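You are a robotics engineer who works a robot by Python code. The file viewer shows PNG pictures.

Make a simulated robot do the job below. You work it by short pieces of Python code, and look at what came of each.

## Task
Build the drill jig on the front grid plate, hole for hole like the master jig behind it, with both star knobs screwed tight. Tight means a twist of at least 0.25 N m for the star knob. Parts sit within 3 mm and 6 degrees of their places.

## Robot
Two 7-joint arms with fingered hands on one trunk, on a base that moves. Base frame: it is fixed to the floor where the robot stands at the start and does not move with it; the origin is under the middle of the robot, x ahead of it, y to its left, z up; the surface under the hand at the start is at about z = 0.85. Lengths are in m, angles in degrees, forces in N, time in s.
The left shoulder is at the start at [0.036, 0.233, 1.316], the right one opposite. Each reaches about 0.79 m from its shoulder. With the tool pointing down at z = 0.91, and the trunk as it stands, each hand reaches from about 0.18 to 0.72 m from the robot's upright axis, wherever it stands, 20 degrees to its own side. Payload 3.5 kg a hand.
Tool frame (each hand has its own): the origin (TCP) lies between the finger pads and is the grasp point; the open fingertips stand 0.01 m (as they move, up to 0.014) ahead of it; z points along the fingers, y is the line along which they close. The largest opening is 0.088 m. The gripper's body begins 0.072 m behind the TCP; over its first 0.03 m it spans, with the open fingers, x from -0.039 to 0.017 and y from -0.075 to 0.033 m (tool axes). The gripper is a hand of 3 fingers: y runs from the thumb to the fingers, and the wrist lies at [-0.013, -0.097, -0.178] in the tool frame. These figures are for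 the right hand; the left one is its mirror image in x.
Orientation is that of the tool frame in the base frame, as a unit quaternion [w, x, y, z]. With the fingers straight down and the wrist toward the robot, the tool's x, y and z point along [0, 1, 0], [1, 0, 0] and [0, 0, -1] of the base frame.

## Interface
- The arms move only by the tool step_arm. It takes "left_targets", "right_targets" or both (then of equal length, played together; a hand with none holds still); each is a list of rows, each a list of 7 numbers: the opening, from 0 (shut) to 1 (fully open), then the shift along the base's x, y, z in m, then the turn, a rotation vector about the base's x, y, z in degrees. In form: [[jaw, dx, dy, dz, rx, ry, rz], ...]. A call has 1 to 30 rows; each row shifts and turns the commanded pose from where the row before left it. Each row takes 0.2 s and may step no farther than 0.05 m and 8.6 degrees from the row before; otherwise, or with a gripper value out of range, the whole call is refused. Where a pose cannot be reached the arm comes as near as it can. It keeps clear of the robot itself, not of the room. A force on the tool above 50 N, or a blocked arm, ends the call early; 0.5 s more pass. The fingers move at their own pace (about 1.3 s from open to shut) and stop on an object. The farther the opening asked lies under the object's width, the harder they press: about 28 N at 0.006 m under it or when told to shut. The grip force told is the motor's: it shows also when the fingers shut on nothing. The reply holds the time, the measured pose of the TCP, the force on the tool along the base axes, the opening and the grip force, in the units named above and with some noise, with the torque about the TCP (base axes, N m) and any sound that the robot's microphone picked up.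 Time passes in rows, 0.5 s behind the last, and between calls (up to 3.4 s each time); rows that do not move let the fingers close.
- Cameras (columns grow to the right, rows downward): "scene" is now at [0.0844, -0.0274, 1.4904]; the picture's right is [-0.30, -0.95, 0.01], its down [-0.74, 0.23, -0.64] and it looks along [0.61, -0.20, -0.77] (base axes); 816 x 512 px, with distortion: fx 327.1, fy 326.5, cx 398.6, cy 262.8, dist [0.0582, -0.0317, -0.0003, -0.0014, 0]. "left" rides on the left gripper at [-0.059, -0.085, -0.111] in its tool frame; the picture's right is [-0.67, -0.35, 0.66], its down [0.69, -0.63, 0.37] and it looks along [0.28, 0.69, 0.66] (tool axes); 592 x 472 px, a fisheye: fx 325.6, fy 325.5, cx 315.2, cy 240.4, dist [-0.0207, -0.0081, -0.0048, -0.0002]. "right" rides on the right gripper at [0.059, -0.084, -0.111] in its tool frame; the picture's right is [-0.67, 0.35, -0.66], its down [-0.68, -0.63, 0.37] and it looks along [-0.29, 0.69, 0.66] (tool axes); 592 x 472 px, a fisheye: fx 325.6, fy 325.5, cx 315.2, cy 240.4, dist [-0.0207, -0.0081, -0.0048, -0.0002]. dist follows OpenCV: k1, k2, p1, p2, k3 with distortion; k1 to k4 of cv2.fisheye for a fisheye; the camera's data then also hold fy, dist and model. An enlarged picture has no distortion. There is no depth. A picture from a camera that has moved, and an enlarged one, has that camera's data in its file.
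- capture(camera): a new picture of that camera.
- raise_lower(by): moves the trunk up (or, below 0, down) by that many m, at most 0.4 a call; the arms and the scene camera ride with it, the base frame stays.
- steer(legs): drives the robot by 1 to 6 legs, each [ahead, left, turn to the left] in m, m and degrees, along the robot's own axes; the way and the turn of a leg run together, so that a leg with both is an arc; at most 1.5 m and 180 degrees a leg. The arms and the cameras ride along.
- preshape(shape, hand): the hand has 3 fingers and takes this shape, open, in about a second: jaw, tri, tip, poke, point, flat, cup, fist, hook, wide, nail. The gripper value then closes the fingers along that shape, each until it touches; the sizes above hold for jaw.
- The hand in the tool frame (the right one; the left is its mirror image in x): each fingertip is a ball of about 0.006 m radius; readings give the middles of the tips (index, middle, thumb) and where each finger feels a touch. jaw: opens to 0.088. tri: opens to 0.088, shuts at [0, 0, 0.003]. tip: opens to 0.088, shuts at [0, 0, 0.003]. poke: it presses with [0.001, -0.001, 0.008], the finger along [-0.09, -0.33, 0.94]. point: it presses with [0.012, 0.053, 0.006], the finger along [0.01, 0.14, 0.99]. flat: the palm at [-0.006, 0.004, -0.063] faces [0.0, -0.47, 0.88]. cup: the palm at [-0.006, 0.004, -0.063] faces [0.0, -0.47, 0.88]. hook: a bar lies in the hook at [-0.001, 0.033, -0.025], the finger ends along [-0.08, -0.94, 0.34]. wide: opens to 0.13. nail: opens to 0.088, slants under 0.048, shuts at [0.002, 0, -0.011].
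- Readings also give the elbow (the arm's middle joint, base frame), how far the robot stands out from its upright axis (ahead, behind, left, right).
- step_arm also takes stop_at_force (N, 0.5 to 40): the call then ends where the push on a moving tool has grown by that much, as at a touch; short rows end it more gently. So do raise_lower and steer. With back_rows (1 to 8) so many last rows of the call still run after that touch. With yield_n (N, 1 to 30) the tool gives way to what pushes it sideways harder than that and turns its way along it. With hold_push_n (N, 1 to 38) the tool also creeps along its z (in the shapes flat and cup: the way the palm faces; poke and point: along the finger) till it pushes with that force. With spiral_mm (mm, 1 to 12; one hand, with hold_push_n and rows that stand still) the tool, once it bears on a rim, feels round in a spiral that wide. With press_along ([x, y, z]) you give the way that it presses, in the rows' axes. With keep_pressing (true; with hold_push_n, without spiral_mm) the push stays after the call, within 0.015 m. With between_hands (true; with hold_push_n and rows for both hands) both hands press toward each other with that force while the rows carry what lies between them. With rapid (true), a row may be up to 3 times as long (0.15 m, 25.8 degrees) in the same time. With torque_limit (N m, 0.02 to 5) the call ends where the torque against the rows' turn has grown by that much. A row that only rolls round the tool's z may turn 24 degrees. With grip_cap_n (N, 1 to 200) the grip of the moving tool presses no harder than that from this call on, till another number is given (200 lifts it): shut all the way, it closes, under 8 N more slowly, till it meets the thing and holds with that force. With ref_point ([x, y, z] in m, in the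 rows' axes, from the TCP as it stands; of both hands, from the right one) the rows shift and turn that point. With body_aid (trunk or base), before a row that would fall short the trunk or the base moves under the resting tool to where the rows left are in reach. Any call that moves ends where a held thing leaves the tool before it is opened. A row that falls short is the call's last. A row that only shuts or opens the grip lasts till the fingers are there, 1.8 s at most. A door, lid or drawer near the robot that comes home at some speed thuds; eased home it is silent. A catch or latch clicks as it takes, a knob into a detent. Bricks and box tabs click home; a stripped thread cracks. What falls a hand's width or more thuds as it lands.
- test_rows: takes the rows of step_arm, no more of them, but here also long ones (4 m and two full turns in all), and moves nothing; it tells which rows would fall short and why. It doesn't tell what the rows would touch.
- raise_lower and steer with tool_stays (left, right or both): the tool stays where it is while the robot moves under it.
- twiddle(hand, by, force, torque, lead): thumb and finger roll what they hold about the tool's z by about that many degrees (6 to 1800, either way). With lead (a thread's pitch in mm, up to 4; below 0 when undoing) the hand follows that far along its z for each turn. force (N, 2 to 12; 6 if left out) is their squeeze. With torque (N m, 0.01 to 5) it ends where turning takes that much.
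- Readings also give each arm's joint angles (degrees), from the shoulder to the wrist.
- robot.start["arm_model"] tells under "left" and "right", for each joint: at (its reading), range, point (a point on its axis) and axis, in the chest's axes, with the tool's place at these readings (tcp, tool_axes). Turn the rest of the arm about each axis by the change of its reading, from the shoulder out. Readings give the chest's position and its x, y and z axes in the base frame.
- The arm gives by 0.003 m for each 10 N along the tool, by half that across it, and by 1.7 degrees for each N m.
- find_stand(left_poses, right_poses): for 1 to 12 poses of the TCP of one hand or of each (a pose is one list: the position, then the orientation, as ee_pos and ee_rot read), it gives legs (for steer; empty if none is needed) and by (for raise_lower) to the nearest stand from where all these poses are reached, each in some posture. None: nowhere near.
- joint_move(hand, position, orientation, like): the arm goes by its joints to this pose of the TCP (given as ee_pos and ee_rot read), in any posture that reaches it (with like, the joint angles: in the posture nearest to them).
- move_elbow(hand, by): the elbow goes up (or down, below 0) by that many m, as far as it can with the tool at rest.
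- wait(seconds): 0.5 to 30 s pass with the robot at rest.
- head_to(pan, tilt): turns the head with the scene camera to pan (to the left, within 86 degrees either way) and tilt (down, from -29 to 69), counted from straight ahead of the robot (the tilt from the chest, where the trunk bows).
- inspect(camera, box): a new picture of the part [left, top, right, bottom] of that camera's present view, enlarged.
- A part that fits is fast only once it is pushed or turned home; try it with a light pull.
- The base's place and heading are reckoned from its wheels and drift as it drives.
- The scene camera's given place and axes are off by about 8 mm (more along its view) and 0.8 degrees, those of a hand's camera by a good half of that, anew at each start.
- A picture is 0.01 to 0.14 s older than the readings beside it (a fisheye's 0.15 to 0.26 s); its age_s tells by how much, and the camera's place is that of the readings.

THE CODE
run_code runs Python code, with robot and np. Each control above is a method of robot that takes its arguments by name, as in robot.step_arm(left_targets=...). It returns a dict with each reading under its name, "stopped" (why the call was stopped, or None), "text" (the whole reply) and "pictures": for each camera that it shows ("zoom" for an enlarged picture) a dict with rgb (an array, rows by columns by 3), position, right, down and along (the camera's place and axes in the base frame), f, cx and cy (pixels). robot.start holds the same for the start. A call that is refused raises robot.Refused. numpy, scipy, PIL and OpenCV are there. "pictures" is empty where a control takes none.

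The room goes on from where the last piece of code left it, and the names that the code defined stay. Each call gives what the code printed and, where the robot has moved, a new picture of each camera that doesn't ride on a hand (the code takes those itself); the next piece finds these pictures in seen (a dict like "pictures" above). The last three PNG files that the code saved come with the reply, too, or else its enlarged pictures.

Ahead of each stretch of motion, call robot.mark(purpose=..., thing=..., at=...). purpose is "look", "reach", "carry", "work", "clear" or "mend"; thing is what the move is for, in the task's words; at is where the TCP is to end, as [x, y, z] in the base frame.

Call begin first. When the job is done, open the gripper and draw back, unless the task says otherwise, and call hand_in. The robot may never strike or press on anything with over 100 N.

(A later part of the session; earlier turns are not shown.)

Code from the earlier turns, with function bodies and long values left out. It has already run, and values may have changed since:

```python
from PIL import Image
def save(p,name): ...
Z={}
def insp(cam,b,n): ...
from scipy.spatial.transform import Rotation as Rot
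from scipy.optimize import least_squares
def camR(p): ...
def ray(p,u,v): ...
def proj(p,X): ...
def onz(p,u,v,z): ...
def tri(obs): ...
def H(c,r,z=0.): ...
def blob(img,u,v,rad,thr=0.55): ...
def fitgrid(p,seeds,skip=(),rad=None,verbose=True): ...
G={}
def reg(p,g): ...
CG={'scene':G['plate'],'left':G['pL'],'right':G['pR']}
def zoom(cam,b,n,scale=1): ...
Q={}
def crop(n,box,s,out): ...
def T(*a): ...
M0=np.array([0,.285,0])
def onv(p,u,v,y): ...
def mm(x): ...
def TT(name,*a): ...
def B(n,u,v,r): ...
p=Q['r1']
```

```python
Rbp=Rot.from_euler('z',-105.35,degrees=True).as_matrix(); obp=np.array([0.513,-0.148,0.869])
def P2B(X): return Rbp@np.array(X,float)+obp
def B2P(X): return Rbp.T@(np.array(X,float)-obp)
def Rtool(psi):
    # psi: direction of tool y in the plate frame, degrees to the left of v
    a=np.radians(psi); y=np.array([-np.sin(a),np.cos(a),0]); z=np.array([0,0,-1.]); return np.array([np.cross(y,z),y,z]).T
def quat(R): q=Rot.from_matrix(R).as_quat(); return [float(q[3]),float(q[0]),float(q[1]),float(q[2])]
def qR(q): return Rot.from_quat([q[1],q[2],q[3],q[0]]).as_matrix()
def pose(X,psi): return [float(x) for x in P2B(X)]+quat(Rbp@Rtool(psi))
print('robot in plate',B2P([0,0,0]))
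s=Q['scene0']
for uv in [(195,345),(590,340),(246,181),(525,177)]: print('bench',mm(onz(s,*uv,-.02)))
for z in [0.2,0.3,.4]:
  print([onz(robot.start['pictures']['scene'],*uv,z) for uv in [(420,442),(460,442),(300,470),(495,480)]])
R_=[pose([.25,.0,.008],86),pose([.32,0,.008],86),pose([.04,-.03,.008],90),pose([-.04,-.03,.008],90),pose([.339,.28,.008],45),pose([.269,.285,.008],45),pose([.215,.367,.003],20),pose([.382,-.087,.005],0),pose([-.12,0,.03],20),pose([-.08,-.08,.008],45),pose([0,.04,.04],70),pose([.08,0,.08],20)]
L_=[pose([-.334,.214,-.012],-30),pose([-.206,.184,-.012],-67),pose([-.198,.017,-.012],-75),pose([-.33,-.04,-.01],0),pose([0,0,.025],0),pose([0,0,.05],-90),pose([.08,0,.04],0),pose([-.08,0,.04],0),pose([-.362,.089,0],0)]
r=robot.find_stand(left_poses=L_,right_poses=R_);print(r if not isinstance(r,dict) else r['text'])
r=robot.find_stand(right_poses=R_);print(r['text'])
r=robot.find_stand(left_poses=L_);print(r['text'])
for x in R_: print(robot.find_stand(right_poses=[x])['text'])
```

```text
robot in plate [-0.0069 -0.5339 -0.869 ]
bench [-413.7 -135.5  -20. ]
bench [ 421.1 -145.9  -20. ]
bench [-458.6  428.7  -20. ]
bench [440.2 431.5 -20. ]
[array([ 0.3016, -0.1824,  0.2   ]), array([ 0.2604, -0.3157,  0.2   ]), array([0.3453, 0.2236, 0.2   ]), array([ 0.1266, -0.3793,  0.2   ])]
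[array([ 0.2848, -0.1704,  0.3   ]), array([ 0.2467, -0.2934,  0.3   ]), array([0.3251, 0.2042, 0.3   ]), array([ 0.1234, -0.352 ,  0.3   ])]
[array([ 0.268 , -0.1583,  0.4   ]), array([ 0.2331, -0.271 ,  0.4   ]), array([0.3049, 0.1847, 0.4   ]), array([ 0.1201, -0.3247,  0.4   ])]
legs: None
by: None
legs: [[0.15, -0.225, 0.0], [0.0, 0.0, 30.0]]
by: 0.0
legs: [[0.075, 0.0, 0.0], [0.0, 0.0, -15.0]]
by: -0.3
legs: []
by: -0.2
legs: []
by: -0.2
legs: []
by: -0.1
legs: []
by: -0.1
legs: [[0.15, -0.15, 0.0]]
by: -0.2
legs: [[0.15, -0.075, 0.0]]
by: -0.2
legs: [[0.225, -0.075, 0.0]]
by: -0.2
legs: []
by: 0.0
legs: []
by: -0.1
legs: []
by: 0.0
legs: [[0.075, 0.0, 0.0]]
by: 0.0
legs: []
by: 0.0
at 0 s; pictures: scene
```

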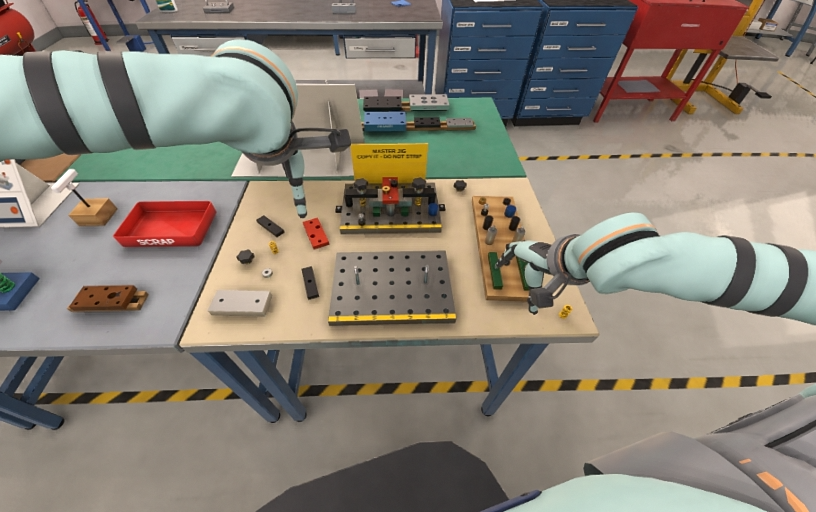

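```python
AM=robot.start['arm_model']
def fk(side,q,full=False):
    m=AM[side]; R=np.eye(3);t=np.zeros(3);ax=[];pt=[]
    for i in range(7):
        a=np.array(m['axis'][i]);a=a/np.linalg.norm(a);p=np.array(m['point'][i])
        ax.append(R@a);pt.append(R@p+t)
        Ri=Rot.from_rotvec(a*np.radians(q[i]-m['at'][i])).as_matrix()
        t=t+R@(p-Ri@p);R=R@Ri
    X=R@np.array(m['tcp'])+t;Rt=R@np.array(m['tool_axes']).T
    return (X,Rt,np.array(ax),np.array(pt)) if full else (X,Rt)
def ik(side,X,Rt,q0,margin=5,iters=80):
    rg=np.array(AM[side]['range']);lo=rg[:,0]+margin;hi=rg[:,1]-margin;q=np.clip(np.array(q0,float),lo,hi)
    for it in range(iters):
        x,R,ax,pt=fk(side,q,True)
        e=np.r_[X-x,0.3*Rot.from_matrix(Rt@R.T).as_rotvec()]
        if np.linalg.norm(e)<2e-4: break
        J=np.r_[np.cross(ax,x-pt).T,0.3*ax.T]
        free=np.ones(7)
        for k in range(3):
            Jf=J*free; dq=Jf.T@np.linalg.solve(Jf@Jf.T+1e-4*np.eye(6),e)
            bad=((q<=lo+1e-6)&(dq<0))|((q>=hi-1e-6)&(dq>0))
            if not bad.any(): break
            free[bad]=0
        dq=np.degrees(dq);s=np.abs(dq).max()
        if s>15:dq*=15/s
        q=np.clip(q+dq,lo,hi)
    return q,np.linalg.norm(e)
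st=robot.start
Cp=np.array(st['chest position']);CR=np.array(st['chest axes']).T
for sd in ['left','right']:
    x,R=fk(sd,st[sd+'_joint angles']);print(Cp+CR@x,st[sd+'_ee_pos'],Cp+CR.T@x)
for uv in [(487,413),(301,420),(277,420)]: print('leg',mm(onz(s,*uv,-.869)))
for uv in [(420,442),(460,442),(300,470),(260,510),(495,480)]: print('base',mm(onz(s,*uv,-.869+.25)))
import inspect as I
print(robot.test_rows(right_targets=[[1,.25,-.1,-.17,0,0,0]])['text'])
print(robot.test_rows(right_targets=[[1,.45,-.1,-.17,0,0,0]])['text'])
```

```text
[0.5076 0.0018 1.184 ] [0.5098, -0.0009, 1.1833] [0.5121 0.0016 1.2091]
[ 0.329  -0.311   1.0548] [0.3318, -0.3138, 1.0514] [ 0.3399 -0.3116  1.0724]
leg [ 395.2  -63.3 -869. ]
leg [-393.2  -69.1 -869. ]
leg [-493.2  -65.4 -869. ]
base [  84.9 -215.  -619. ]
base [ 219.9 -218.1 -619. ]
base [-305. -282. -619.]
base [-406.7 -379.7 -619. ]
base [ 314.5 -325.7 -619. ]
every row is in reach
right fingertips at the last pose, as now bent (base frame): [[0.629, -0.407, 0.882], [0.63, -0.421, 0.881], [0.53, -0.412, 0.883]]
right hand would fall short: row 1 (row 1: the arm is stretched; short by 0.127 m and 0.0 degrees; the last pose is in reach with the trunk moved by -0.3 m; with body_aid the robot looks for a place from which the rows are in reach)
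right fingertips at the last pose, as now bent (base frame): [[0.829, -0.407, 0.882], [0.83, -0.421, 0.881], [0.73, -0.412, 0.883]]
at 0 s; pictures: scene
```

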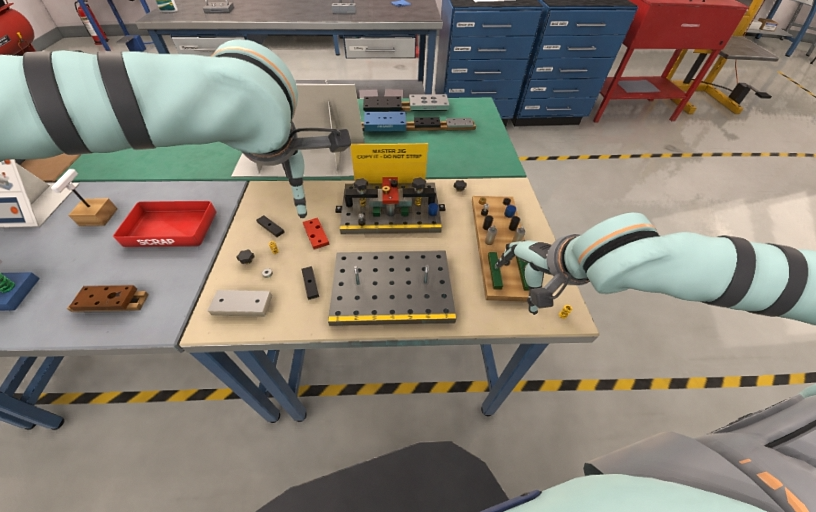

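```python
def chest_for(v0,dz,u0=0.):
    # chest pose in plate frame for a robot at (u0,v0) facing +v
    R=np.array([[0,-1,0],[1,0,0],[0,0,1.]])
    return R@(Cp+[0,0,dz])+[u0,v0,-.869],R@CR
def feas(side,X,psis,ch):
    out=''
    q0=st[side+'_joint angles'] if side=='right' else None
    seeds=[[30,60,-30,100,70,-70,90],[60,45,-60,90,90,-80,100],[20,30,-20,80,60,-60,80]]
    for ps in psis:
        ok=False
        for sd in seeds:
            q,e=ik(side,ch[1].T@(np.array(X)-ch[0]),ch[1].T@Rtool(ps),sd,iters=40)
            if e<1e-3: ok=True;break
        out+='#' if ok else '.'
    return out
TR=dict(railL=[.25,.0,.008],railR=[.32,0,.008],c5=[.04,-.03,.008],c3=[-.04,-.03,.008],bush=[.339,.28,.008],gold=[.269,.285,.008],knob=[.215,.367,.003],spr=[.382,-.087,.005],post1=[-.12,0,.03],ball=[-.08,-.08,.008],k=[.08,0,.08])
TL=dict(strA=[-.334,.214,-.012],red=[-.206,.184,-.012],strB=[-.198,.017,-.012],work=[-.33,-.04,-.01],cen=[0,0,.03],s6=[.08,0,.04],s2=[-.08,0,.08],knob=[-.362,.089,0])
import time
t0=time.time()
ps=np.arange(-45,136,15)
print(ps)
for v0,dz in [(-.42,-.2),(-.38,-.15)]:
    ch=chest_for(v0,dz);print(v0,dz)
    for k,X in TR.items(): print('R',k.ljust(6),feas('right',X,ps,ch))
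    for k,X in TL.items(): print('L',k.ljust(6),feas('left',X,-ps,ch))
print(time.time()-t0)
```

```text
[-45 -30 -15   0  15  30  45  60  75  90 105 120 135]
-0.42 -0.2
R railL  #############
R railR  ############.
R c5     #############
R c3     #############
R bush   ####.........
R gold   .####........
R knob   .............
R spr    ..#########..
R post1  #############
R ball   #############
R k      #############
L strA   #######......
L red    ##########...
L strB   #############
L work   ############.
L cen    #############
L s6     #############
L s2     #############
L knob   ############.
-0.38 -0.15
R railL  #############
R railR  #############
R c5     #############
R c3     #############
R bush   ######.......
R gold   #######......
R knob   .............
R spr    ...##########
R post1  #############
R ball   #############
R k      #############
L strA   ########.....
L red    ###########..
L strB   #############
L work   #############
L cen    #############
L s6     #############
L s2     #############
L knob   #############
10.59246826171875
at 0 s; pictures: none, as the robot has not moved
```

```python
import re
p0=np.array(st['right_ee_pos'])
for x in np.arange(0.62,0.90,0.02):
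    d=np.array([x,-.233,.872])-p0
    t=robot.test_rows(right_targets=[[1,*d,0,0,0]])['text'].split('\n')[0]
    print(round(x,2),t[:200])
for dz in [0,-.1,-.2,-.3]:
    for x in np.arange(.6,.9,.005):
        q,e=ik('right',CR.T@(np.array([x,-.233,.872])-Cp-[0,0,dz]),CR.T@np.array([[0,1,0],[1,0,0],[0,0,-1.]]),[60,45,-60,60,90,-80,100],margin=1)
        if e>1e-3: print(dz,x);break
```

```text
0.62 every row is in reach
0.64 every row is in reach
0.66 every row is in reach
0.68 right hand would fall short: row 1 (row 1: the arm is stretched; short by 0.012 m and 0.0 degrees; the last pose is in reach with the trunk moved by -0.1 m; with body_aid the robot looks for a place f
0.7 right hand would fall short: row 1 (row 1: the arm is stretched; short by 0.029 m and 0.0 degrees; the last pose is in reach with the trunk moved by -0.15 m; with body_aid the robot looks for a place 
0.72 right hand would fall short: row 1 (row 1: the arm is stretched; short by 0.048 m and 0.0 degrees; the last pose is in reach with the trunk moved by -0.2 m; with body_aid the robot looks for a place f
0.74 right hand would fall short: row 1 (row 1: the arm is stretched; short by 0.067 m and 0.0 degrees; the last pose is in reach with the trunk moved by -0.2 m; with body_aid the robot looks for a place f
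0.76 right hand would fall short: row 1 (row 1: the arm is stretched; short by 0.085 m and 0.0 degrees; the last pose is in reach with the trunk moved by -0.25 m; with body_aid the robot looks for a place 
0.78 right hand would fall short: row 1 (row 1: the arm is stretched; short by 0.105 m and 0.0 degrees; the last pose is in reach with the trunk moved by -0.3 m; with body_aid the robot looks for a place f
0.8 right hand would fall short: row 1 (row 1: the arm is stretched; short by 0.123 m and 0.0 degrees; the last pose is in reach with the trunk moved by -0.35 m; with body_aid the robot looks for a place 
0.82 right hand would fall short: row 1 (row 1: the arm is stretched; short by 0.142 m and 0.0 degrees; the last pose is in reach with the trunk moved by -0.3 m; with body_aid the robot looks for a place f
0.84 right hand would fall short: row 1 (row 1: the arm is stretched; short by 0.162 m and 0.0 degrees; the last pose is in reach with the trunk moved by -0.35 m; with body_aid the robot looks for a place 
0.86 right hand would fall short: row 1 (row 1: the arm is stretched; short by 0.18 m and 0.0 degrees; no clear posture reaches the last pose from here; it does with the base 0.1 m ahead and 0.0 to the lef
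0.88 right hand would fall short: row 1 (row 1: the arm is stretched; short by 0.2 m and 0.0 degrees; no clear posture reaches the last pose from here; it does with the base 0.1 m ahead and 0.0 to the left
0.9 right hand would fall short: row 1 (row 1: the arm is stretched; short by 0.218 m and 0.0 degrees; no clear posture reaches the last pose from here; it does with the base 0.2 m ahead and 0.0 to the le
0 0.67
-0.1 0.7050000000000001
-0.2 0.7250000000000001
-0.3 0.7250000000000001
at 0 s; pictures: scene
```

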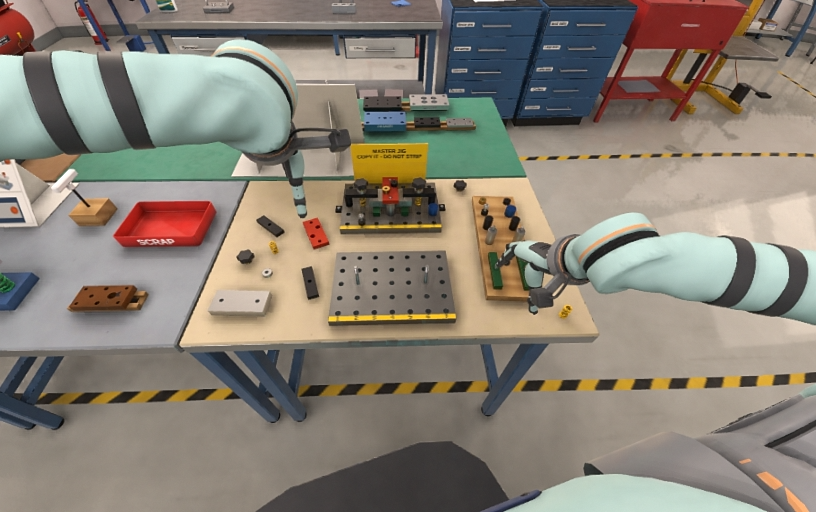

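```python
robot.mark(purpose='reach',thing='the green rails in the rack',at=[float(x) for x in P2B([.314,-.053,.182])])
r=robot.steer(legs=[[0.147,-0.027,-15.35]]);print(r['text'])
r=robot.head_to(pan=0,tilt=56);print(r['text'])
S=r
```

```text
clock: 2.0
left_ee_pos: [0.6306, -0.1848, 1.1829]
left_ee_rot: [-0.002, 0.796, 0.605, 0.0]
left_ft_force: [-0.3, 0.0, 0.4]
left_ft_torque: [0.02, 0.03, 0.02]
left_opening: 0.0876
left_finger_force: 0.1
left_shape: jaw
left_fingertips: [[-0.0046, 0.0496, 0.0015], [0.009, 0.0498, 0.0034], [0.0005, -0.0494, 0.0011]]
left_joint angles: [104.9, 37.4, -86.9, 95.9, 95.7, -88.1, 111.8]
left_elbow: [0.5182, 0.1408, 1.4062]
right_ee_pos: [0.3726, -0.4384, 1.0521]
right_ee_rot: [-0.002, 0.796, 0.605, -0.001]
right_ft_force: [-0.6, 0.3, -0.7]
right_ft_torque: [0.03, -0.01, -0.03]
right_opening: 0.0876
right_finger_force: 0.1
right_shape: jaw
right_fingertips: [[0.0053, 0.0493, 0.0008], [-0.009, 0.0506, 0.0024], [-0.0001, -0.05, 0.0011]]
right_joint angles: [0.2, 85.4, -12.7, 143.7, 65.6, -78.0, 85.1]
right_elbow: [0.032, -0.5786, 1.2611]
trunk travel left (down, up): [-0.367, 0.088]
robot x, y, heading: [0.1384, -0.0434, -15.1]
stands out: [0.576, 0.239, 0.343, 0.61]
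chest position: [0.1183, -0.0441, 1.292]
chest axes: [[0.9629, -0.2686, -0.0255], [0.2687, 0.9632, 0.002], [0.024, -0.0088, 0.9997]]
head pan, tilt: [-17.4, 49.1]
clock: 3.2
left_ee_pos: [0.6282, -0.1844, 1.1824]
left_ee_rot: [-0.001, 0.796, 0.605, 0.0]
left_ft_force: [0.4, 0.7, 0.1]
left_ft_torque: [-0.01, -0.01, -0.03]
left_opening: 0.0876
left_finger_force: 0.2
left_shape: jaw
left_fingertips: [[-0.0046, 0.0496, 0.0015], [0.009, 0.0498, 0.0034], [0.0005, -0.0494, 0.0011]]
left_joint angles: [104.9, 37.3, -86.9, 95.7, 95.7, -88.0, 111.6]
left_elbow: [0.5182, 0.1408, 1.4062]
right_ee_pos: [0.3721, -0.4361, 1.0524]
right_ee_rot: [-0.001, 0.796, 0.605, 0.0]
right_ft_force: [0.7, 0.1, 0.7]
right_ft_torque: [0.0, 0.03, 0.01]
right_opening: 0.0876
right_finger_force: 0.1
right_shape: jaw
right_fingertips: [[0.0053, 0.0493, 0.0008], [-0.009, 0.0506, 0.0024], [-0.0001, -0.05, 0.0011]]
right_joint angles: [0.3, 85.3, -12.8, 143.6, 65.7, -77.9, 84.9]
right_elbow: [0.032, -0.5786, 1.2611]
trunk travel left (down, up): [-0.367, 0.088]
robot x, y, heading: [0.1382, -0.0433, -15.1]
stands out: [0.575, 0.239, 0.343, 0.609]
chest position: [0.1164, -0.042, 1.2926]
chest axes: [[0.963, -0.2686, -0.0239], [0.2687, 0.9632, 0.0014], [0.0226, -0.0078, 0.9997]]
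head pan, tilt: [0.0, 56.0]
at 3 s; pictures: scene
```

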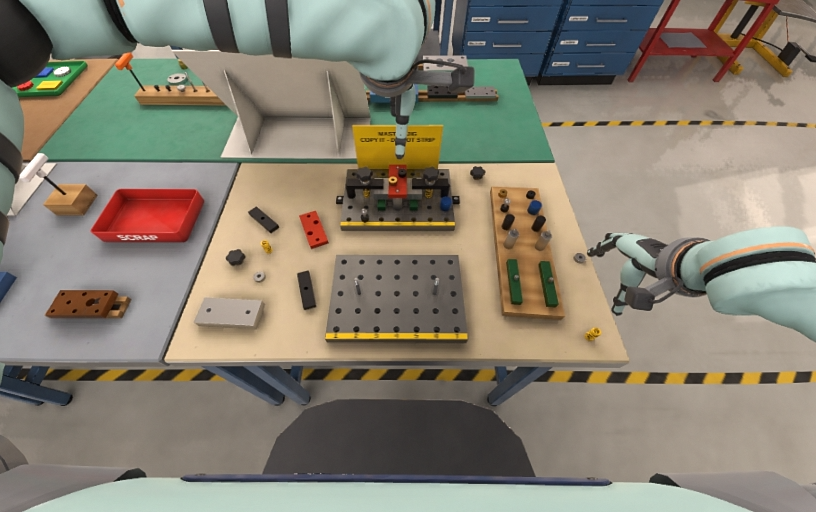

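```python
def boxof(p,pts,m=4):
    uv=proj(p,np.array(pts));h,w=p['rgb'].shape[:2]
    return [int(max(0,uv[:,0].min()-m)),int(max(0,uv[:,1].min()-m)),int(min(w-1,uv[:,0].max()+m)),int(min(h-1,uv[:,1].max()+m))]
def zraw(cam,b):
    return robot.inspect(camera=cam,box=[int(round(x)) for x in b])['pictures']['zoom']
ALLH=[(c,r) for c in range(1,8) for r in range(5) if (c,r) not in[(2,2),(6,2)]]
def findholes(p,Rcp,t,pts,rmul=0.0105):
    obj=[];im=[]
    for X in pts:
        c=np.array([X,X+[rmul,0,0],X+[0,rmul,0]])@Rcp.T+t
        if c[0,2]<0.02: continue
        q=np.c_[p['cx']+p['f']*c[:,0]/c[:,2],p['cy']+p['f']*c[:,1]/c[:,2]]
        b=blob(p['rgb'],*q[0],max(np.linalg.norm(q[1]-q[0]),np.linalg.norm(q[2]-q[0])))
        if b is not None: obj.append(X);im.append(b[0])
    return np.array(obj),np.array(im)
def pnp(p,obj,im,Rcp,t,thr=1.0):
    def res(x,k):
        c=obj[k]@Rot.from_rotvec(x[:3]).as_matrix().T+x[3:]
        return (np.c_[p['cx']+p['f']*c[:,0]/c[:,2],p['cy']+p['f']*c[:,1]/c[:,2]]-im[k]).ravel()
    x=np.r_[Rot.from_matrix(Rcp).as_rotvec(),t];k=np.ones(len(obj),bool)
    x=least_squares(res,x,args=(k,),loss='cauchy',f_scale=.5).x
    e=np.linalg.norm(res(x,k).reshape(-1,2),axis=1);k=e<thr
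    x=least_squares(res,x,args=(k,)).x
    return Rot.from_rotvec(x[:3]).as_matrix(),x[3:],k.sum(),float(np.sqrt((res(x,k)**2).mean()))
Z['plate1']=zraw('scene',[322,250,472,345]);save(Z['plate1'],'plate1.png')
for c in ['left','right']:
    Z[c+'1']=robot.capture(camera=c)['pictures'][c];save(Z[c+'1'],c+'1.png')
```

```text
at 3 s; pictures: plate1.png, left1.png, right1.png
```

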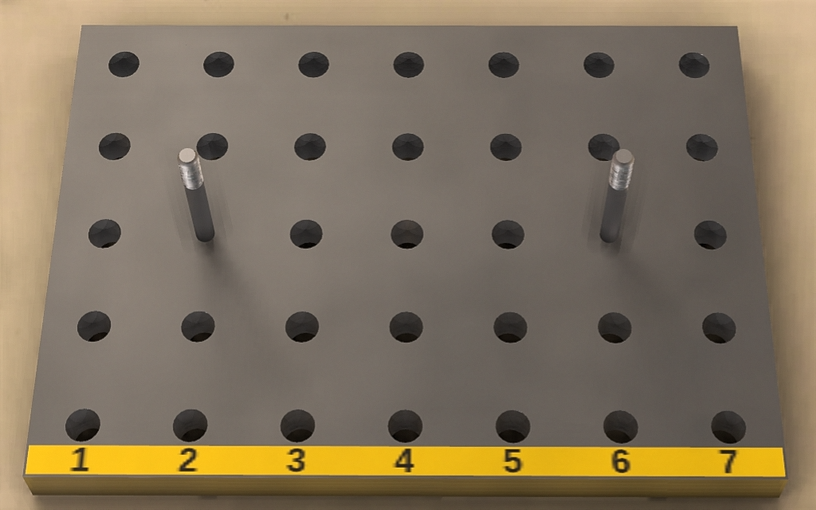

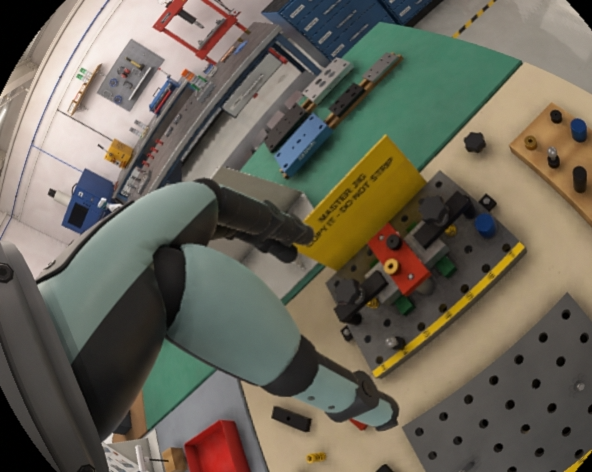

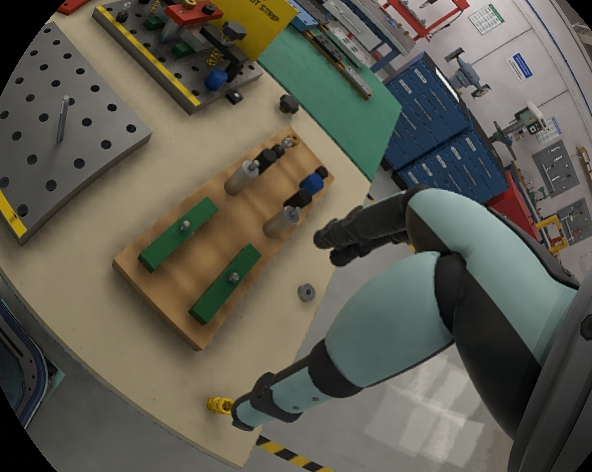

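```python
Z['mL1']=zraw('left',[322,165,530,380]);save(Z['mL1'],'mL1.png')
Z['mL2']=zraw('left',[325,240,425,350]);save(Z['mL2'],'mL2.png')
Z['mL3']=zraw('left',[390,168,500,275]);save(Z['mL3'],'mL3.png')
```

```text
at 3 s; pictures: mL1.png, mL2.png, mL3.png
```

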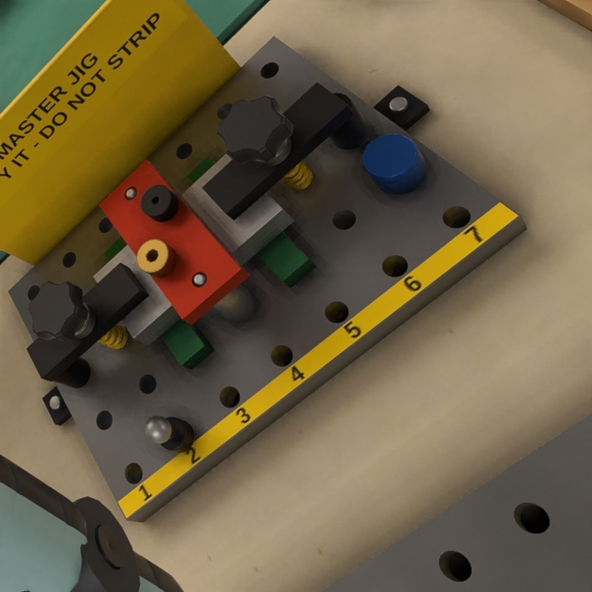

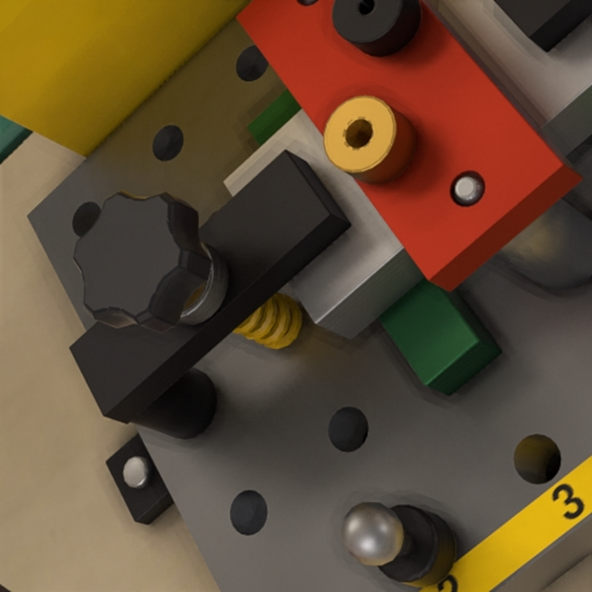

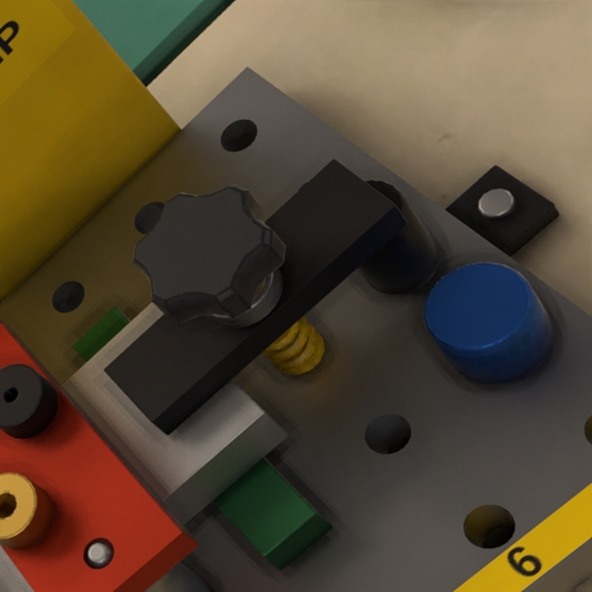

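```python
G['plate1']=fitgrid(Z['plate1'],{(1,0):(83,425),(7,0):(728,426),(1,4):(123,64),(7,4):(694,65)},skip=[(2,3),(6,3)])
CG['scene']=G['plate1']
HP=[H(*k) for k in ALLH]; HM=[H(*k)+M0 for k in [(1,0),(3,0),(4,0),(5,0),(6,0),(7,0),(1,1),(2,1),(6,1),(1,4),(2,4),(3,4),(5,4),(7,4)]]
def guess(p):
    Rc=camR(p); return Rc.T@Rbp, Rc.T@(obp-np.array(p['position']))
HE=[]
def register(cam,box,pts,init=None,name=None):
    p=zraw(cam,box); Rcp,t=init or guess(p)
    for it in range(3):
        obj,im=findholes(p,Rcp,t,pts,rmul=[.016,.0115,.0105][it])
        if len(obj)<4: print('few',len(obj)); return None
        Rcp,t,n,rms=pnp(p,obj,im,Rcp,t)
    R=camR(p)@Rcp;o=np.array(p['position'])+camR(p)@t
    print(cam,n,'of',len(obj),'rms',round(rms,2),'origin',o,'rpy',Rot.from_matrix(R).as_euler('xyz',degrees=True))
    if name: Z[name]=p
    return Rcp,t,p
gl=register('left',[400,290,591,471],HP,name='pL1')
gl2=register('left',[322,165,591,471],HP+HM,init=gl[:2],name='pL1b')
gr=register('right',[0,20,155,245],HP,name='pR1')
CG['left']=gl2;CG['right']=gr
for n in ['mL1','mL2','mL3','left1']: Q[n]=reg(Z[n],CG['left'])
Q['right1']=reg(Z['right1'],CG['right']);Q['scene1']=reg(seen['scene'],CG['scene'])
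zoom('scene',[490,245,605,345],'r3')
zoom('scene',[488,182,570,255],'r4')
zoom('right',[130,190,270,330],'r3R')
```

```text
31 rms 0.04 origin [ 0.5244 -0.1518  0.8591] rpy [  -0.0312   -0.2339 -105.8654]
left 31 of 33 rms 0.15 origin [ 0.5111 -0.1471  0.8725] rpy [  -0.0185    0.5436 -105.4125]
left 47 of 47 rms 0.17 origin [ 0.5113 -0.1472  0.8726] rpy [  -0.1184    0.5206 -105.3939]
right 25 of 25 rms 0.04 origin [ 0.5139 -0.1462  0.8684] rpy [  -0.5261   -0.2743 -105.4273]
r3 (510, 816, 3) 1675.7 [ 0.5204 -0.1435 -0.8418]
r4 (510, 816, 3) 2293.2 [ 0.5204 -0.1435 -0.8418]
r3R (592, 592, 3) 1121.0 [ 0.5912 -0.4598 -0.6627]
at 3 s; pictures: r3.png, r4.png, r3R.png
```

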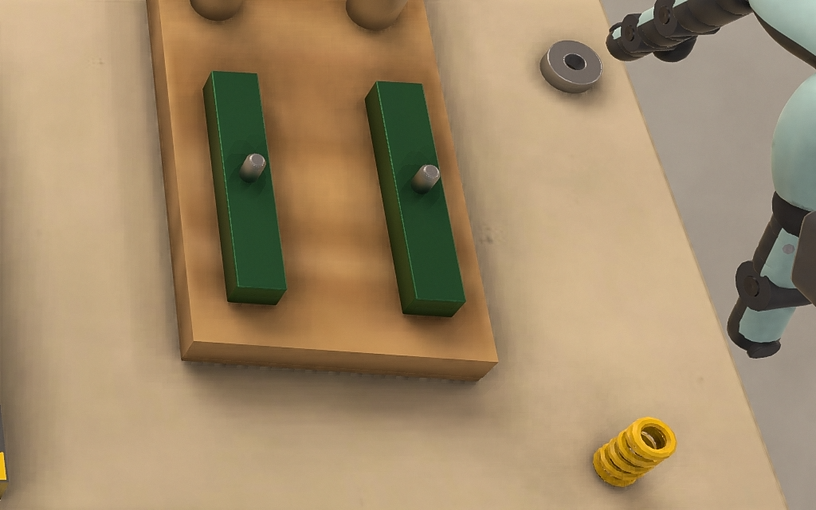

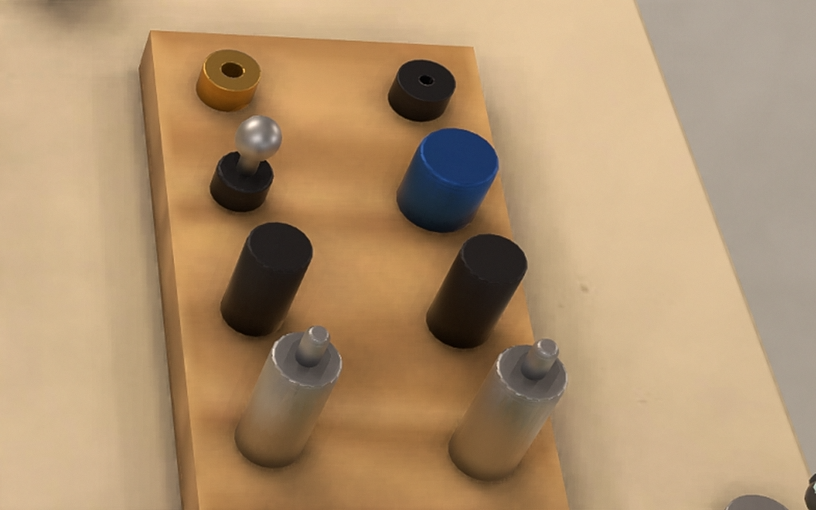

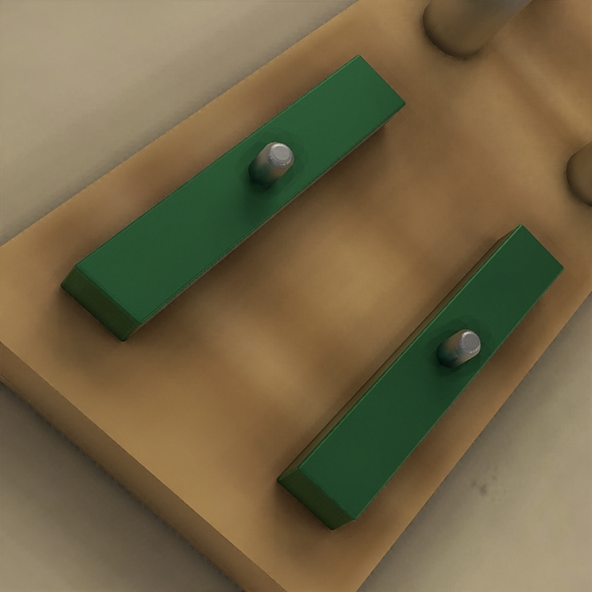

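```python
from scipy.ndimage import map_coordinates, gaussian_filter
from PIL import ImageDraw
def Tm(x=0,y=0,z=0,yaw=0,rx=0,ry=0):
    return (Rot.from_euler('xy',[rx,ry],degrees=True)*Rot.from_euler('z',yaw,degrees=True)).as_matrix(),np.array([x,y,z])/1000.
def samples(prims,Rt,campos,fixed=None):
    # prims in mm, part frame. returns 3D points and tangents (plate frame)
    R,t=Rt;c=R.T@(np.array(campos)-t)*1000;P=[];D=[];vis=[]
    for pr in prims:
        k=pr[0]
        if k=='circ':
            _,x,y,z,r,mode=pr;a0=np.arctan2(c[1]-y,c[0]-x)
            a=a0+{'all':np.linspace(0,2*np.pi,36,endpoint=False),'near':np.linspace(-1.35,1.35,16),'far':np.pi+np.linspace(-1.35,1.35,16)}[mode]
            P.append(np.c_[x+r*np.cos(a),y+r*np.sin(a),z+0*a]);D.append(np.c_[-np.sin(a),np.cos(a),0*a]);vis.append(np.ones(len(a),bool))
        elif k=='side':
            _,x,y,z0,z1,r=pr;a0=np.arctan2(c[1]-y,c[0]-x);da=np.arccos(min(1,r/np.hypot(c[0]-x,c[1]-y)));zz=np.linspace(z0,z1,12)[1:-1]
            for sg in(1,-1):
                a=a0+sg*da;P.append(np.c_[x+r*np.cos(a)+0*zz,y+r*np.sin(a)+0*zz,zz]);D.append(np.tile([0,0,1.],(len(zz),1)));vis.append(np.ones(len(zz),bool))
        elif k=='ball':
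            _,x,y,z,r=pr;o=np.array([x,y,z],float);d=c-o;L=np.linalg.norm(d);d/=L;e1=np.cross(d,[0,0,1]);e1/=np.linalg.norm(e1);e2=np.cross(d,e1);a=np.linspace(0,2*np.pi,30,endpoint=False)[:,None]
            P.append(o+d*r*r/L+r*np.sqrt(1-(r/L)**2)*(np.cos(a)*e1+np.sin(a)*e2));D.append(-np.sin(a)*e1+np.cos(a)*e2);vis.append(np.ones(30,bool))
        elif k=='box':
            _,hx,hy,z0,z1=pr[:5];bot=pr[5] if len(pr)>5 else True
            cs=np.array([[-hx,-hy],[hx,-hy],[hx,hy],[-hx,hy]],float);fv=[c[1]<-hy,c[0]>hx,c[1]>hy,c[0]<-hx]
            for i in range(4):
                A=cs[i];Bq=cs[(i+1)%4];n=20 if (i%2==0)==(hx>hy) else 10;sv=np.linspace(.05,.95,n)[:,None];d=np.r_[(Bq-A)/np.linalg.norm(Bq-A),0]
                for z,v in((z1,True),(z0,fv[i] and bot)):
                    P.append(np.c_[A+sv*(Bq-A),np.full(n,z)]);D.append(np.tile(d,(n,1)));vis.append(np.full(n,v))
                zz=np.linspace(z0,z1,6)[1:-1];P.append(np.c_[np.tile(A,(4,1)),zz]);D.append(np.tile([0,0,1.],(4,1)));vis.append(np.full(4,fv[i]!=fv[i-1]))
    P=np.vstack(P)/1000;D=np.vstack(D);return P@R.T+t,D@R.T,np.concatenate(vis)
def efit(views,model,x0,free,ws=(8,5,3,2),prior=None,out=None,mask=None,gmin=3,quiet=False):
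    x=dict(x0);ims=[gaussian_filter(v['rgb'].astype(float),(0.8,0.8,0)) for v in views]
    for w in ws:
        obs=[]
        for v,im in zip(views,ims):
            P,D,vis=samples(*model(x),v['position']);uv=proj(v,P);tg=proj(v,P+D*1e-4)-uv;tg/=np.linalg.norm(tg,axis=1)[:,None];n=np.c_[-tg[:,1],tg[:,0]]
            s=np.arange(-w-1,w+1.01,.25);g=0
            prof=np.zeros((len(P),len(s),3))
            for o in(-1.5,0,1.5):
                q=uv[:,None]+n[:,None]*s[None,:,None]+o*tg[:,None]
                prof+=np.stack([map_coordinates(im[...,c],[q[...,1],q[...,0]],order=1,mode='nearest') for c in range(3)],-1)/3
            prof=40*np.log(prof+25)*2
            g=np.linalg.norm(prof[:,8:]-prof[:,:-8],axis=2);sm=s[4:-4];j=(g*np.exp(-.5*(sm/(w*1.0))**2)).argmax(1)
            for _ in range(4):
                i=np.arange(len(j));j=np.where(g[i,np.minimum(j+1,len(sm)-1)]>g[i,j],np.minimum(j+1,len(sm)-1),np.where(g[i,np.maximum(j-1,0)]>g[i,j],np.maximum(j-1,0),j))
            gm=g[np.arange(len(j)),j];h,wd=im.shape[:2]
            ok=vis&(gm>gmin)&(j>0)&(j<len(sm)-1)&(uv[:,0]>3)&(uv[:,0]<wd-4)&(uv[:,1]>3)&(uv[:,1]<h-4)
            if mask is not None: ok&=mask(v,P,uv)
            obs.append((ok,uv+n*sm[j][:,None],n,np.minimum(1,gm/15)))
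        def res(y):
            xx=dict(x);xx.update(zip(free,y));r=[]
            for v,(ok,q,n,wt) in zip(views,obs):
                P,_,_=samples(*model(xx),v['position']);r.append((((proj(v,P)-q)*n).sum(1)*wt)[ok])
            if prior: r+= [np.repeat((xx[k]-x0[k])/sg/3,9) for k,sg in prior.items() if k in free]
            return np.concatenate(r)
        so=least_squares(res,[x[k] for k in free],loss='cauchy',f_scale=max(.4,w/5),diff_step=None,x_scale=1.0);x.update(zip(free,so.x))
    r=so.fun;inl=np.abs(r)<1
    if not quiet: print({k:round(float(x[k]),2) for k in free},'inl',int(inl.sum()),'/',len(r))
    if out: overlay(views,[model(x)],out)
    return x
def overlay(views,mods,out,S=1,cropit=True):
    tiles=[]
    for v in views:
        im=Image.fromarray(v['rgb']).copy();d=ImageDraw.Draw(im);al=[]
        for m in mods:
            P,D,vis=samples(*m,v['position']);uv=proj(v,P[vis]);al.append(uv)
            for a,b in uv: d.ellipse([a-1,b-1,a+1,b+1],fill=(255,0,255))
        if cropit:
            al=np.vstack(al);bx=[max(0,al[:,0].min()-40),max(0,al[:,1].min()-40),min(im.width,al[:,0].max()+40),min(im.height,al[:,1].max()+40)]
            if bx[2]>bx[0] and bx[3]>bx[1]: im=im.crop([int(b) for b in bx])
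        tiles.append(im)
    W=sum(t.width for t in tiles);Hh=max(t.height for t in tiles);o=Image.new('RGB',(W,Hh));xx=0
    for t in tiles:o.paste(t,(xx,0));xx+=t.width
    o.save(out)
def PT(x): return Tm(x['x'],x['y'],x['z'],x.get('yaw',0),x.get('rx',0),x.get('ry',0))
def m_rail(x): return [('box',x['hx'],x['hy'],0,x['h'])],PT(x)
V=[Q['r3'],Q['r3R'],Q['r2'],Q['r2R']]
railA=efit(V,m_rail,dict(x=250.4,y=27,z=-1,yaw=-4.3,hx=10,hy=51,h=15),['x','y','z','yaw','hx','hy','h'],out='o1.png')
railB=efit(V[:2],m_rail,dict(railA,x=320.2,y=21.8),['x','y','z','yaw','hx','hy','h'],out='o2.png')
TT('pin top A',('r3',256,160),('r3R',281,154));TT('pin top B',('r3',431,171),('r3R',470,341))
```

```text
{'x': 250.7, 'y': 27.87, 'z': -0.56, 'yaw': -4.18, 'hx': 9.86, 'hy': 51.91, 'h': 13.97} inl 355 / 386
{'x': 320.38, 'y': 22.29, 'z': -0.19, 'yaw': -4.18, 'hx': 9.76, 'hy': 51.9, 'h': 14.08} inl 192 / 196
pin top A [250.9  28.2  25.7] [0.2, 0.2]
pin top B [320.7  22.5  26.8] [0.1, 0.1]
at 3 s; pictures: o1.png, o2.png
```

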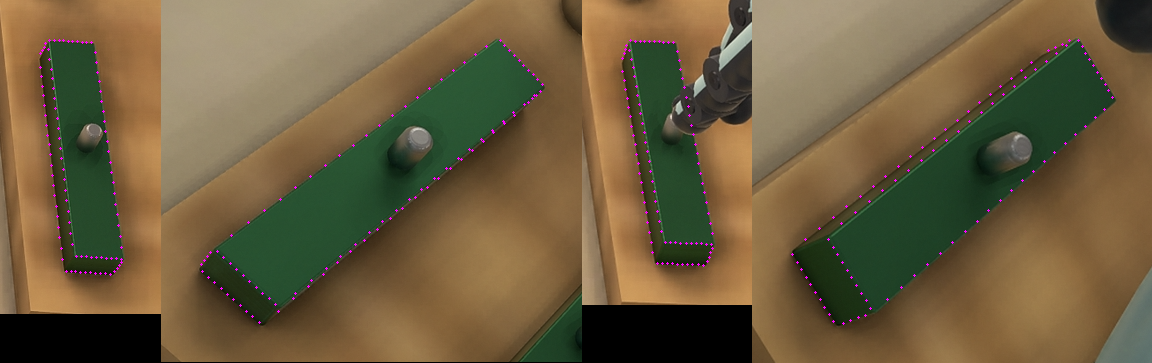

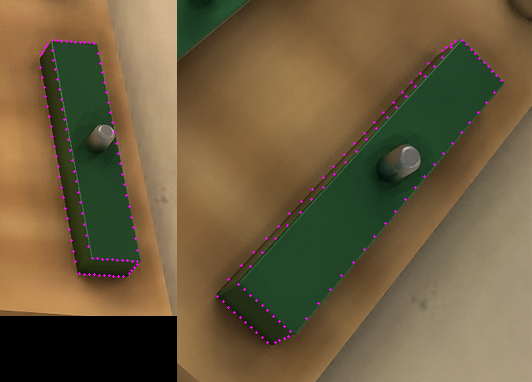

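```python
zoom('right',[220,125,335,240],'r4R');zoom('left',[505,95,591,200],'r4L')
zoom('scene',[220,200,335,290],'l2');zoom('scene',[190,262,325,335],'l3');zoom('right',[275,265,335,320],'wR')
def m_cyl(x): return [('circ',0,0,0,x['r'],'near'),('circ',0,0,x['h'],x['r']-x.get('ch',0),'far'),('side',0,0,0,x['h'],x['r'])]+([('circ',0,0,x['h'],x['ri'],'all'),('circ',0,0,x['h'],x['r'],'near')] if x.get('ri') else []),PT(x)
def m_ball(x): return [('circ',0,0,0,x['r'],'near'),('side',0,0,0,x['h'],x['r']),('ball',0,0,x['zb'],x['rb'])],PT(x)
def m_pil(x): return [('circ',0,0,0,x['r'],'near'),('circ',0,0,x['h'],x['r']-.3,'far'),('side',0,0,0,x['h'],x['r']),('side',0,0,x['h'],x['h']+10,x['rp']),('circ',0,0,x['h'],x['rp'],'near')],PT(x)
V=[Q['r4'],Q['r1'],Q['r4L'],Q['r4R']]
PARTS={};mods=[]
for n,m,x0,fr in [('gold',m_cyl,dict(x=269,y=285.5,z=-.3,r=10,h=12,ri=4),['r','h','ri']),('black',m_cyl,dict(x=338.8,y=280.4,z=-.3,r=10,h=12,ri=2.5),['r','h','ri']),
  ('ball',m_ball,dict(x=265.4,y=235,z=-.3,r=10,h=10,zb=29.5,rb=8),['r','zb','rb']),('blue',m_cyl,dict(x=335,y=230,z=-.3,r=14,h=25,ch=.3),['r','h']),
  ('postA',m_cyl,dict(x=261.5,y=181.5,z=-.3,r=10.5,h=35,ch=.3),['r','h']),('postB',m_cyl,dict(x=331.3,y=176.4,z=-.3,r=10.5,h=35,ch=.3),['r','h']),
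  ('pilA',m_pil,dict(x=257.5,y=126.5,z=-.3,r=11,h=46,rp=4),['r','h','rp']),('pilB',m_pil,dict(x=327.3,y=121.4,z=-.3,r=11,h=46,rp=4),['r','h','rp'])]:
    print(n,end=' ');PARTS[n]=efit(V,m,x0,['x','y']+fr,ws=(6,4,2));mods.append(m(PARTS[n]))
overlay([V[0],V[2],V[3]],mods,'o1.png')
```

```text
r4R (592, 592, 3) 1548.0 [ 0.5912 -0.4598 -0.6627]
r4L (592, 592, 3) 874.6 [ 0.7447  0.0886 -0.6615]
l2 (510, 816, 3) 1858.6 [ 0.5204 -0.1435 -0.8418]
l3 (510, 816, 3) 2032.3 [ 0.5204 -0.1435 -0.8418]
wR (592, 592, 3) 2208.4 [ 0.5912 -0.4598 -0.6627]
gold {'x': 269.65, 'y': 286.9, 'r': 10.43, 'h': 10.5, 'ri': 3.68} inl 352 / 386
black {'x': 339.52, 'y': 281.82, 'r': 10.28, 'h': 10.54, 'ri': 2.09} inl 301 / 382
ball {'x': 266.06, 'y': 237.29, 'r': 9.64, 'zb': 27.53, 'rb': 7.86} inl 212 / 241
blue {'x': 335.7, 'y': 231.76, 'r': 13.58, 'h': 24.37} inl 162 / 182
postA {'x': 261.96, 'y': 182.06, 'r': 10.73, 'h': 34.78} inl 163 / 191
postB {'x': 331.72, 'y': 176.92, 'r': 10.65, 'h': 34.87} inl 152 / 162
pilA {'x': 257.95, 'y': 127.12, 'r': 11.03, 'h': 45.1, 'rp': 3.91} inl 249 / 289
pilB {'x': 327.77, 'y': 121.96, 'r': 11.06, 'h': 45.11, 'rp': 3.91} inl 201 / 230
at 3 s; pictures: l3.png, wR.png, o1.png
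```

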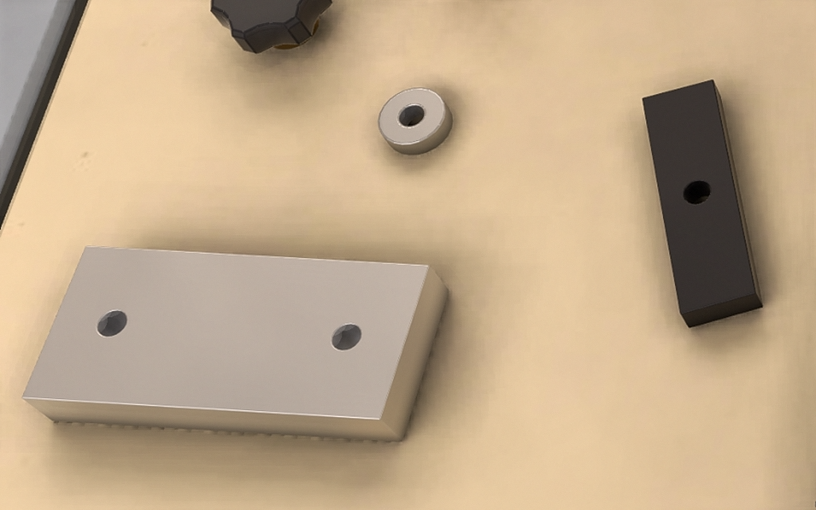

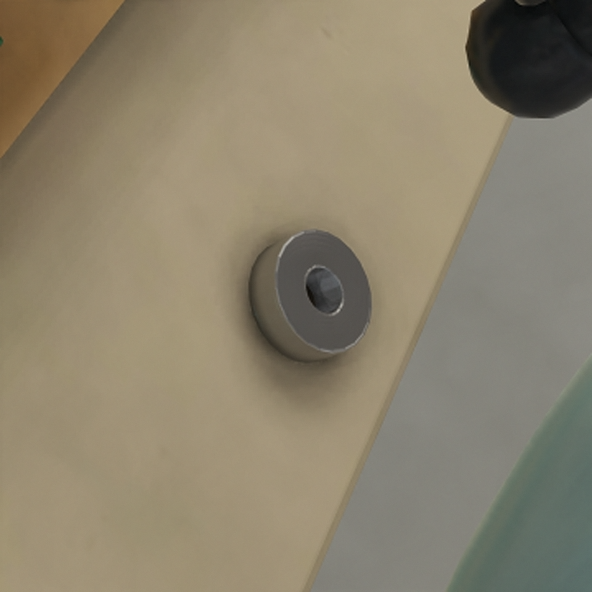

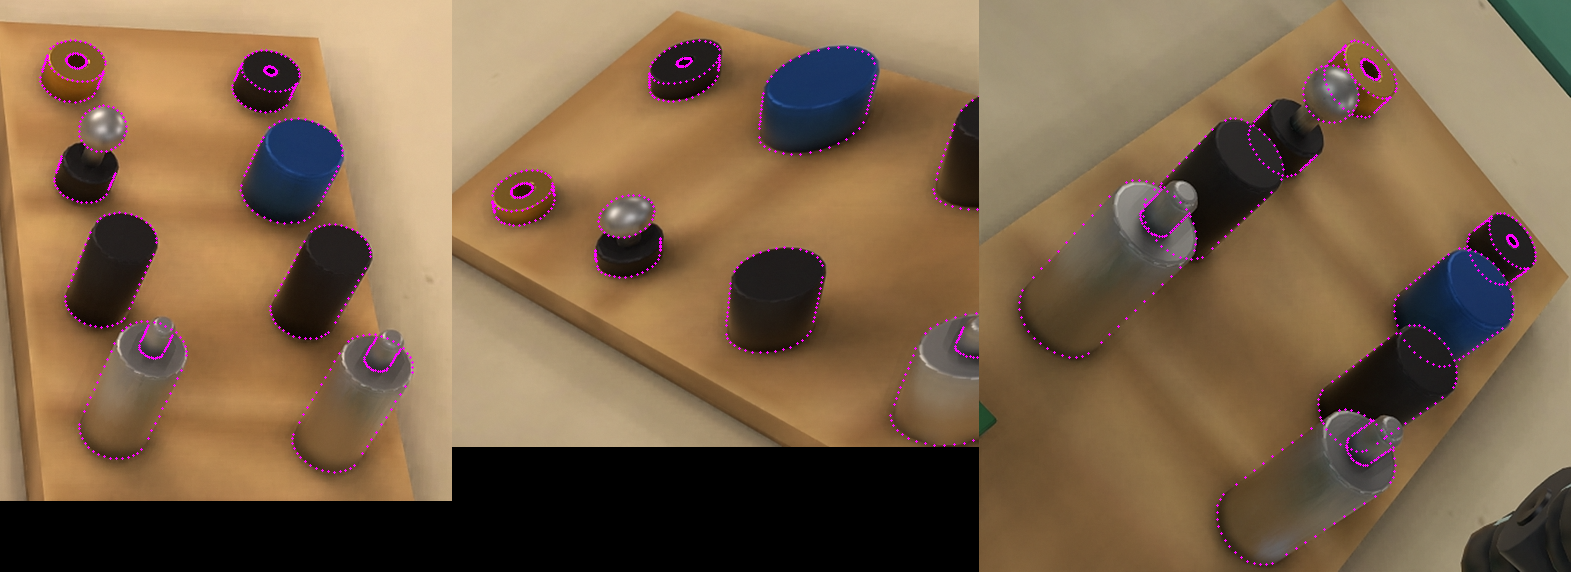

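```python
def m_plate(x):
    return [('box',x['hx'],x['hy'],0,x['h'])]+[('circ',a,b,x['h'],x[rk],'all') for a,b,rk in x['holes']],PT(x)
p=Q['wk'];a=onz(p,172,254,0);b=onz(p,528,264,0);print(mm(a),mm(b),mm(np.linalg.norm(a-b)))
c=mm((a+b)/2);yw=np.degrees(np.arctan2(*(b-a)[1::-1]))
PARTS['work']=efit([Q['wk'],Q['l3'],Q['left']],m_plate,dict(x=c[0],y=c[1],z=-20,yaw=yw,hx=60,hy=28,h=20,r1=5,holes=[(-40,0,'r1'),(40,0,'r1')]),['x','y','z','yaw','hx','hy','h','r1'],out='o1.png')
PARTS['red']=efit([Q['l1'],Q['l1L'],Q['l2']],m_plate,dict(x=-206.3,y=184,z=-19.5,yaw=23.7,hx=22,hy=52,h=12,r1=4.7,r2=6.5,holes=[(0,-40,'r1'),(0,40,'r1'),(-11,-14,'r2'),(11,14,'r2')]),['x','y','z','yaw','hx','hy','h','r1','r2'],out='o2.png')
PARTS['strapA']=efit([Q['l1'],Q['l1L'],Q['l2']],m_plate,dict(x=-334.4,y=213.8,z=-19.5,yaw=-42,hx=45,hy=12.5,h=12,r1=4.7,holes=[(0,0,'r1')]),['x','y','z','yaw','hx','hy','h','r1'])
PARTS['strapB']=efit([Q['l1'],Q['l1L'],Q['l3'],Q['left']],m_plate,dict(x=-197.8,y=16.7,z=-19.5,yaw=-72,hx=45,hy=12.5,h=12,r1=4.7,holes=[(0,0,'r1')]),['x','y','z','yaw','hx','hy','h','r1'])
PARTS['washL']=efit([Q['l1'],Q['l1L'],Q['l3']],m_cyl,dict(x=-307.2,y=49.5,z=-20,r=12,h=8,ri=4.6),['x','y','z','r','h','ri'])
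w=mm(TT('wR',('r3',575,62),('wR',324,290)))
PARTS['washR']=efit([Q['r3'],Q['wR']],m_cyl,dict(x=w[0],y=w[1],z=-20,r=12,h=8,ri=4.6),['x','y','z','r','h','ri'])
TT('springR',('r2',648,405),('rackR',275,488),('r3',654,436))
VM=[Q['m1'],Q['m2'],Q['mL1'],Q['mR'],Q['mL']]
mods=[]
for n,x0 in [('redM',dict(PARTS['red'],x=0,y=285,z=45,yaw=0)),('workM',dict(PARTS['work'],x=0,y=285,z=14,yaw=0,holes=[])),('strapM',dict(PARTS['strapA'],x=80,y=285,z=34.5,yaw=0,holes=[])),('strapM2',dict(PARTS['strapA'],x=-80,y=285,z=34.5,yaw=0,holes=[]))]:
    print(n,end=' ');mods.append(m_plate(efit(VM,m_plate,x0,['x','y','z','yaw'],ws=(5,3,2))))
overlay([Q['m2'],Q['mL1']],mods,'o3.png')
```

```text
[-383.1  -37.9    0. ] [-303.3  -42.5    0. ] 80.0
{'x': -343.76, 'y': -39.71, 'z': -20.59, 'yaw': -3.35, 'hx': 59.76, 'hy': 28.01, 'h': 19.49, 'r1': 4.62} inl 472 / 483
{'x': -206.57, 'y': 184.27, 'z': -18.72, 'yaw': 23.79, 'hx': 21.86, 'hy': 51.76, 'h': 11.68, 'r1': 4.39, 'r2': 6.4} inl 614 / 686
{'x': -335.19, 'y': 214.27, 'z': -19.5, 'yaw': -41.75, 'hx': 44.48, 'hy': 12.76, 'h': 11.79, 'r1': 4.44} inl 340 / 388
{'x': -197.69, 'y': 16.57, 'z': -19.73, 'yaw': -71.95, 'hx': 44.61, 'hy': 12.93, 'h': 11.62, 'r1': 4.48} inl 428 / 458
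{'x': -307.78, 'y': 50.08, 'z': -20.78, 'r': 11.65, 'h': 8.06, 'ri': 4.32} inl 236 / 296
wR [419.8 101.8 -11.9] [0.0, 0.0]
{'x': 420.55, 'y': 102.92, 'z': -21.57, 'r': 11.86, 'h': 8.19, 'ri': 4.33} inl 153 / 195
springR [383.8 -85.8  12.9] [0.2, 0.3, 0.2]
redM {'x': -0.07, 'y': 284.95, 'z': 45.2, 'yaw': 0.07} inl 681 / 862
workM {'x': 0.06, 'y': 284.29, 'z': 15.94, 'yaw': -0.02} inl 289 / 323
strapM {'x': 79.66, 'y': 284.64, 'z': 35.57, 'yaw': 0.14} inl 332 / 384
strapM2 {'x': -79.78, 'y': 284.54, 'z': 35.51, 'yaw': 0.03} inl 315 / 389
at 3 s; pictures: o1.png, o2.png, o3.png
```

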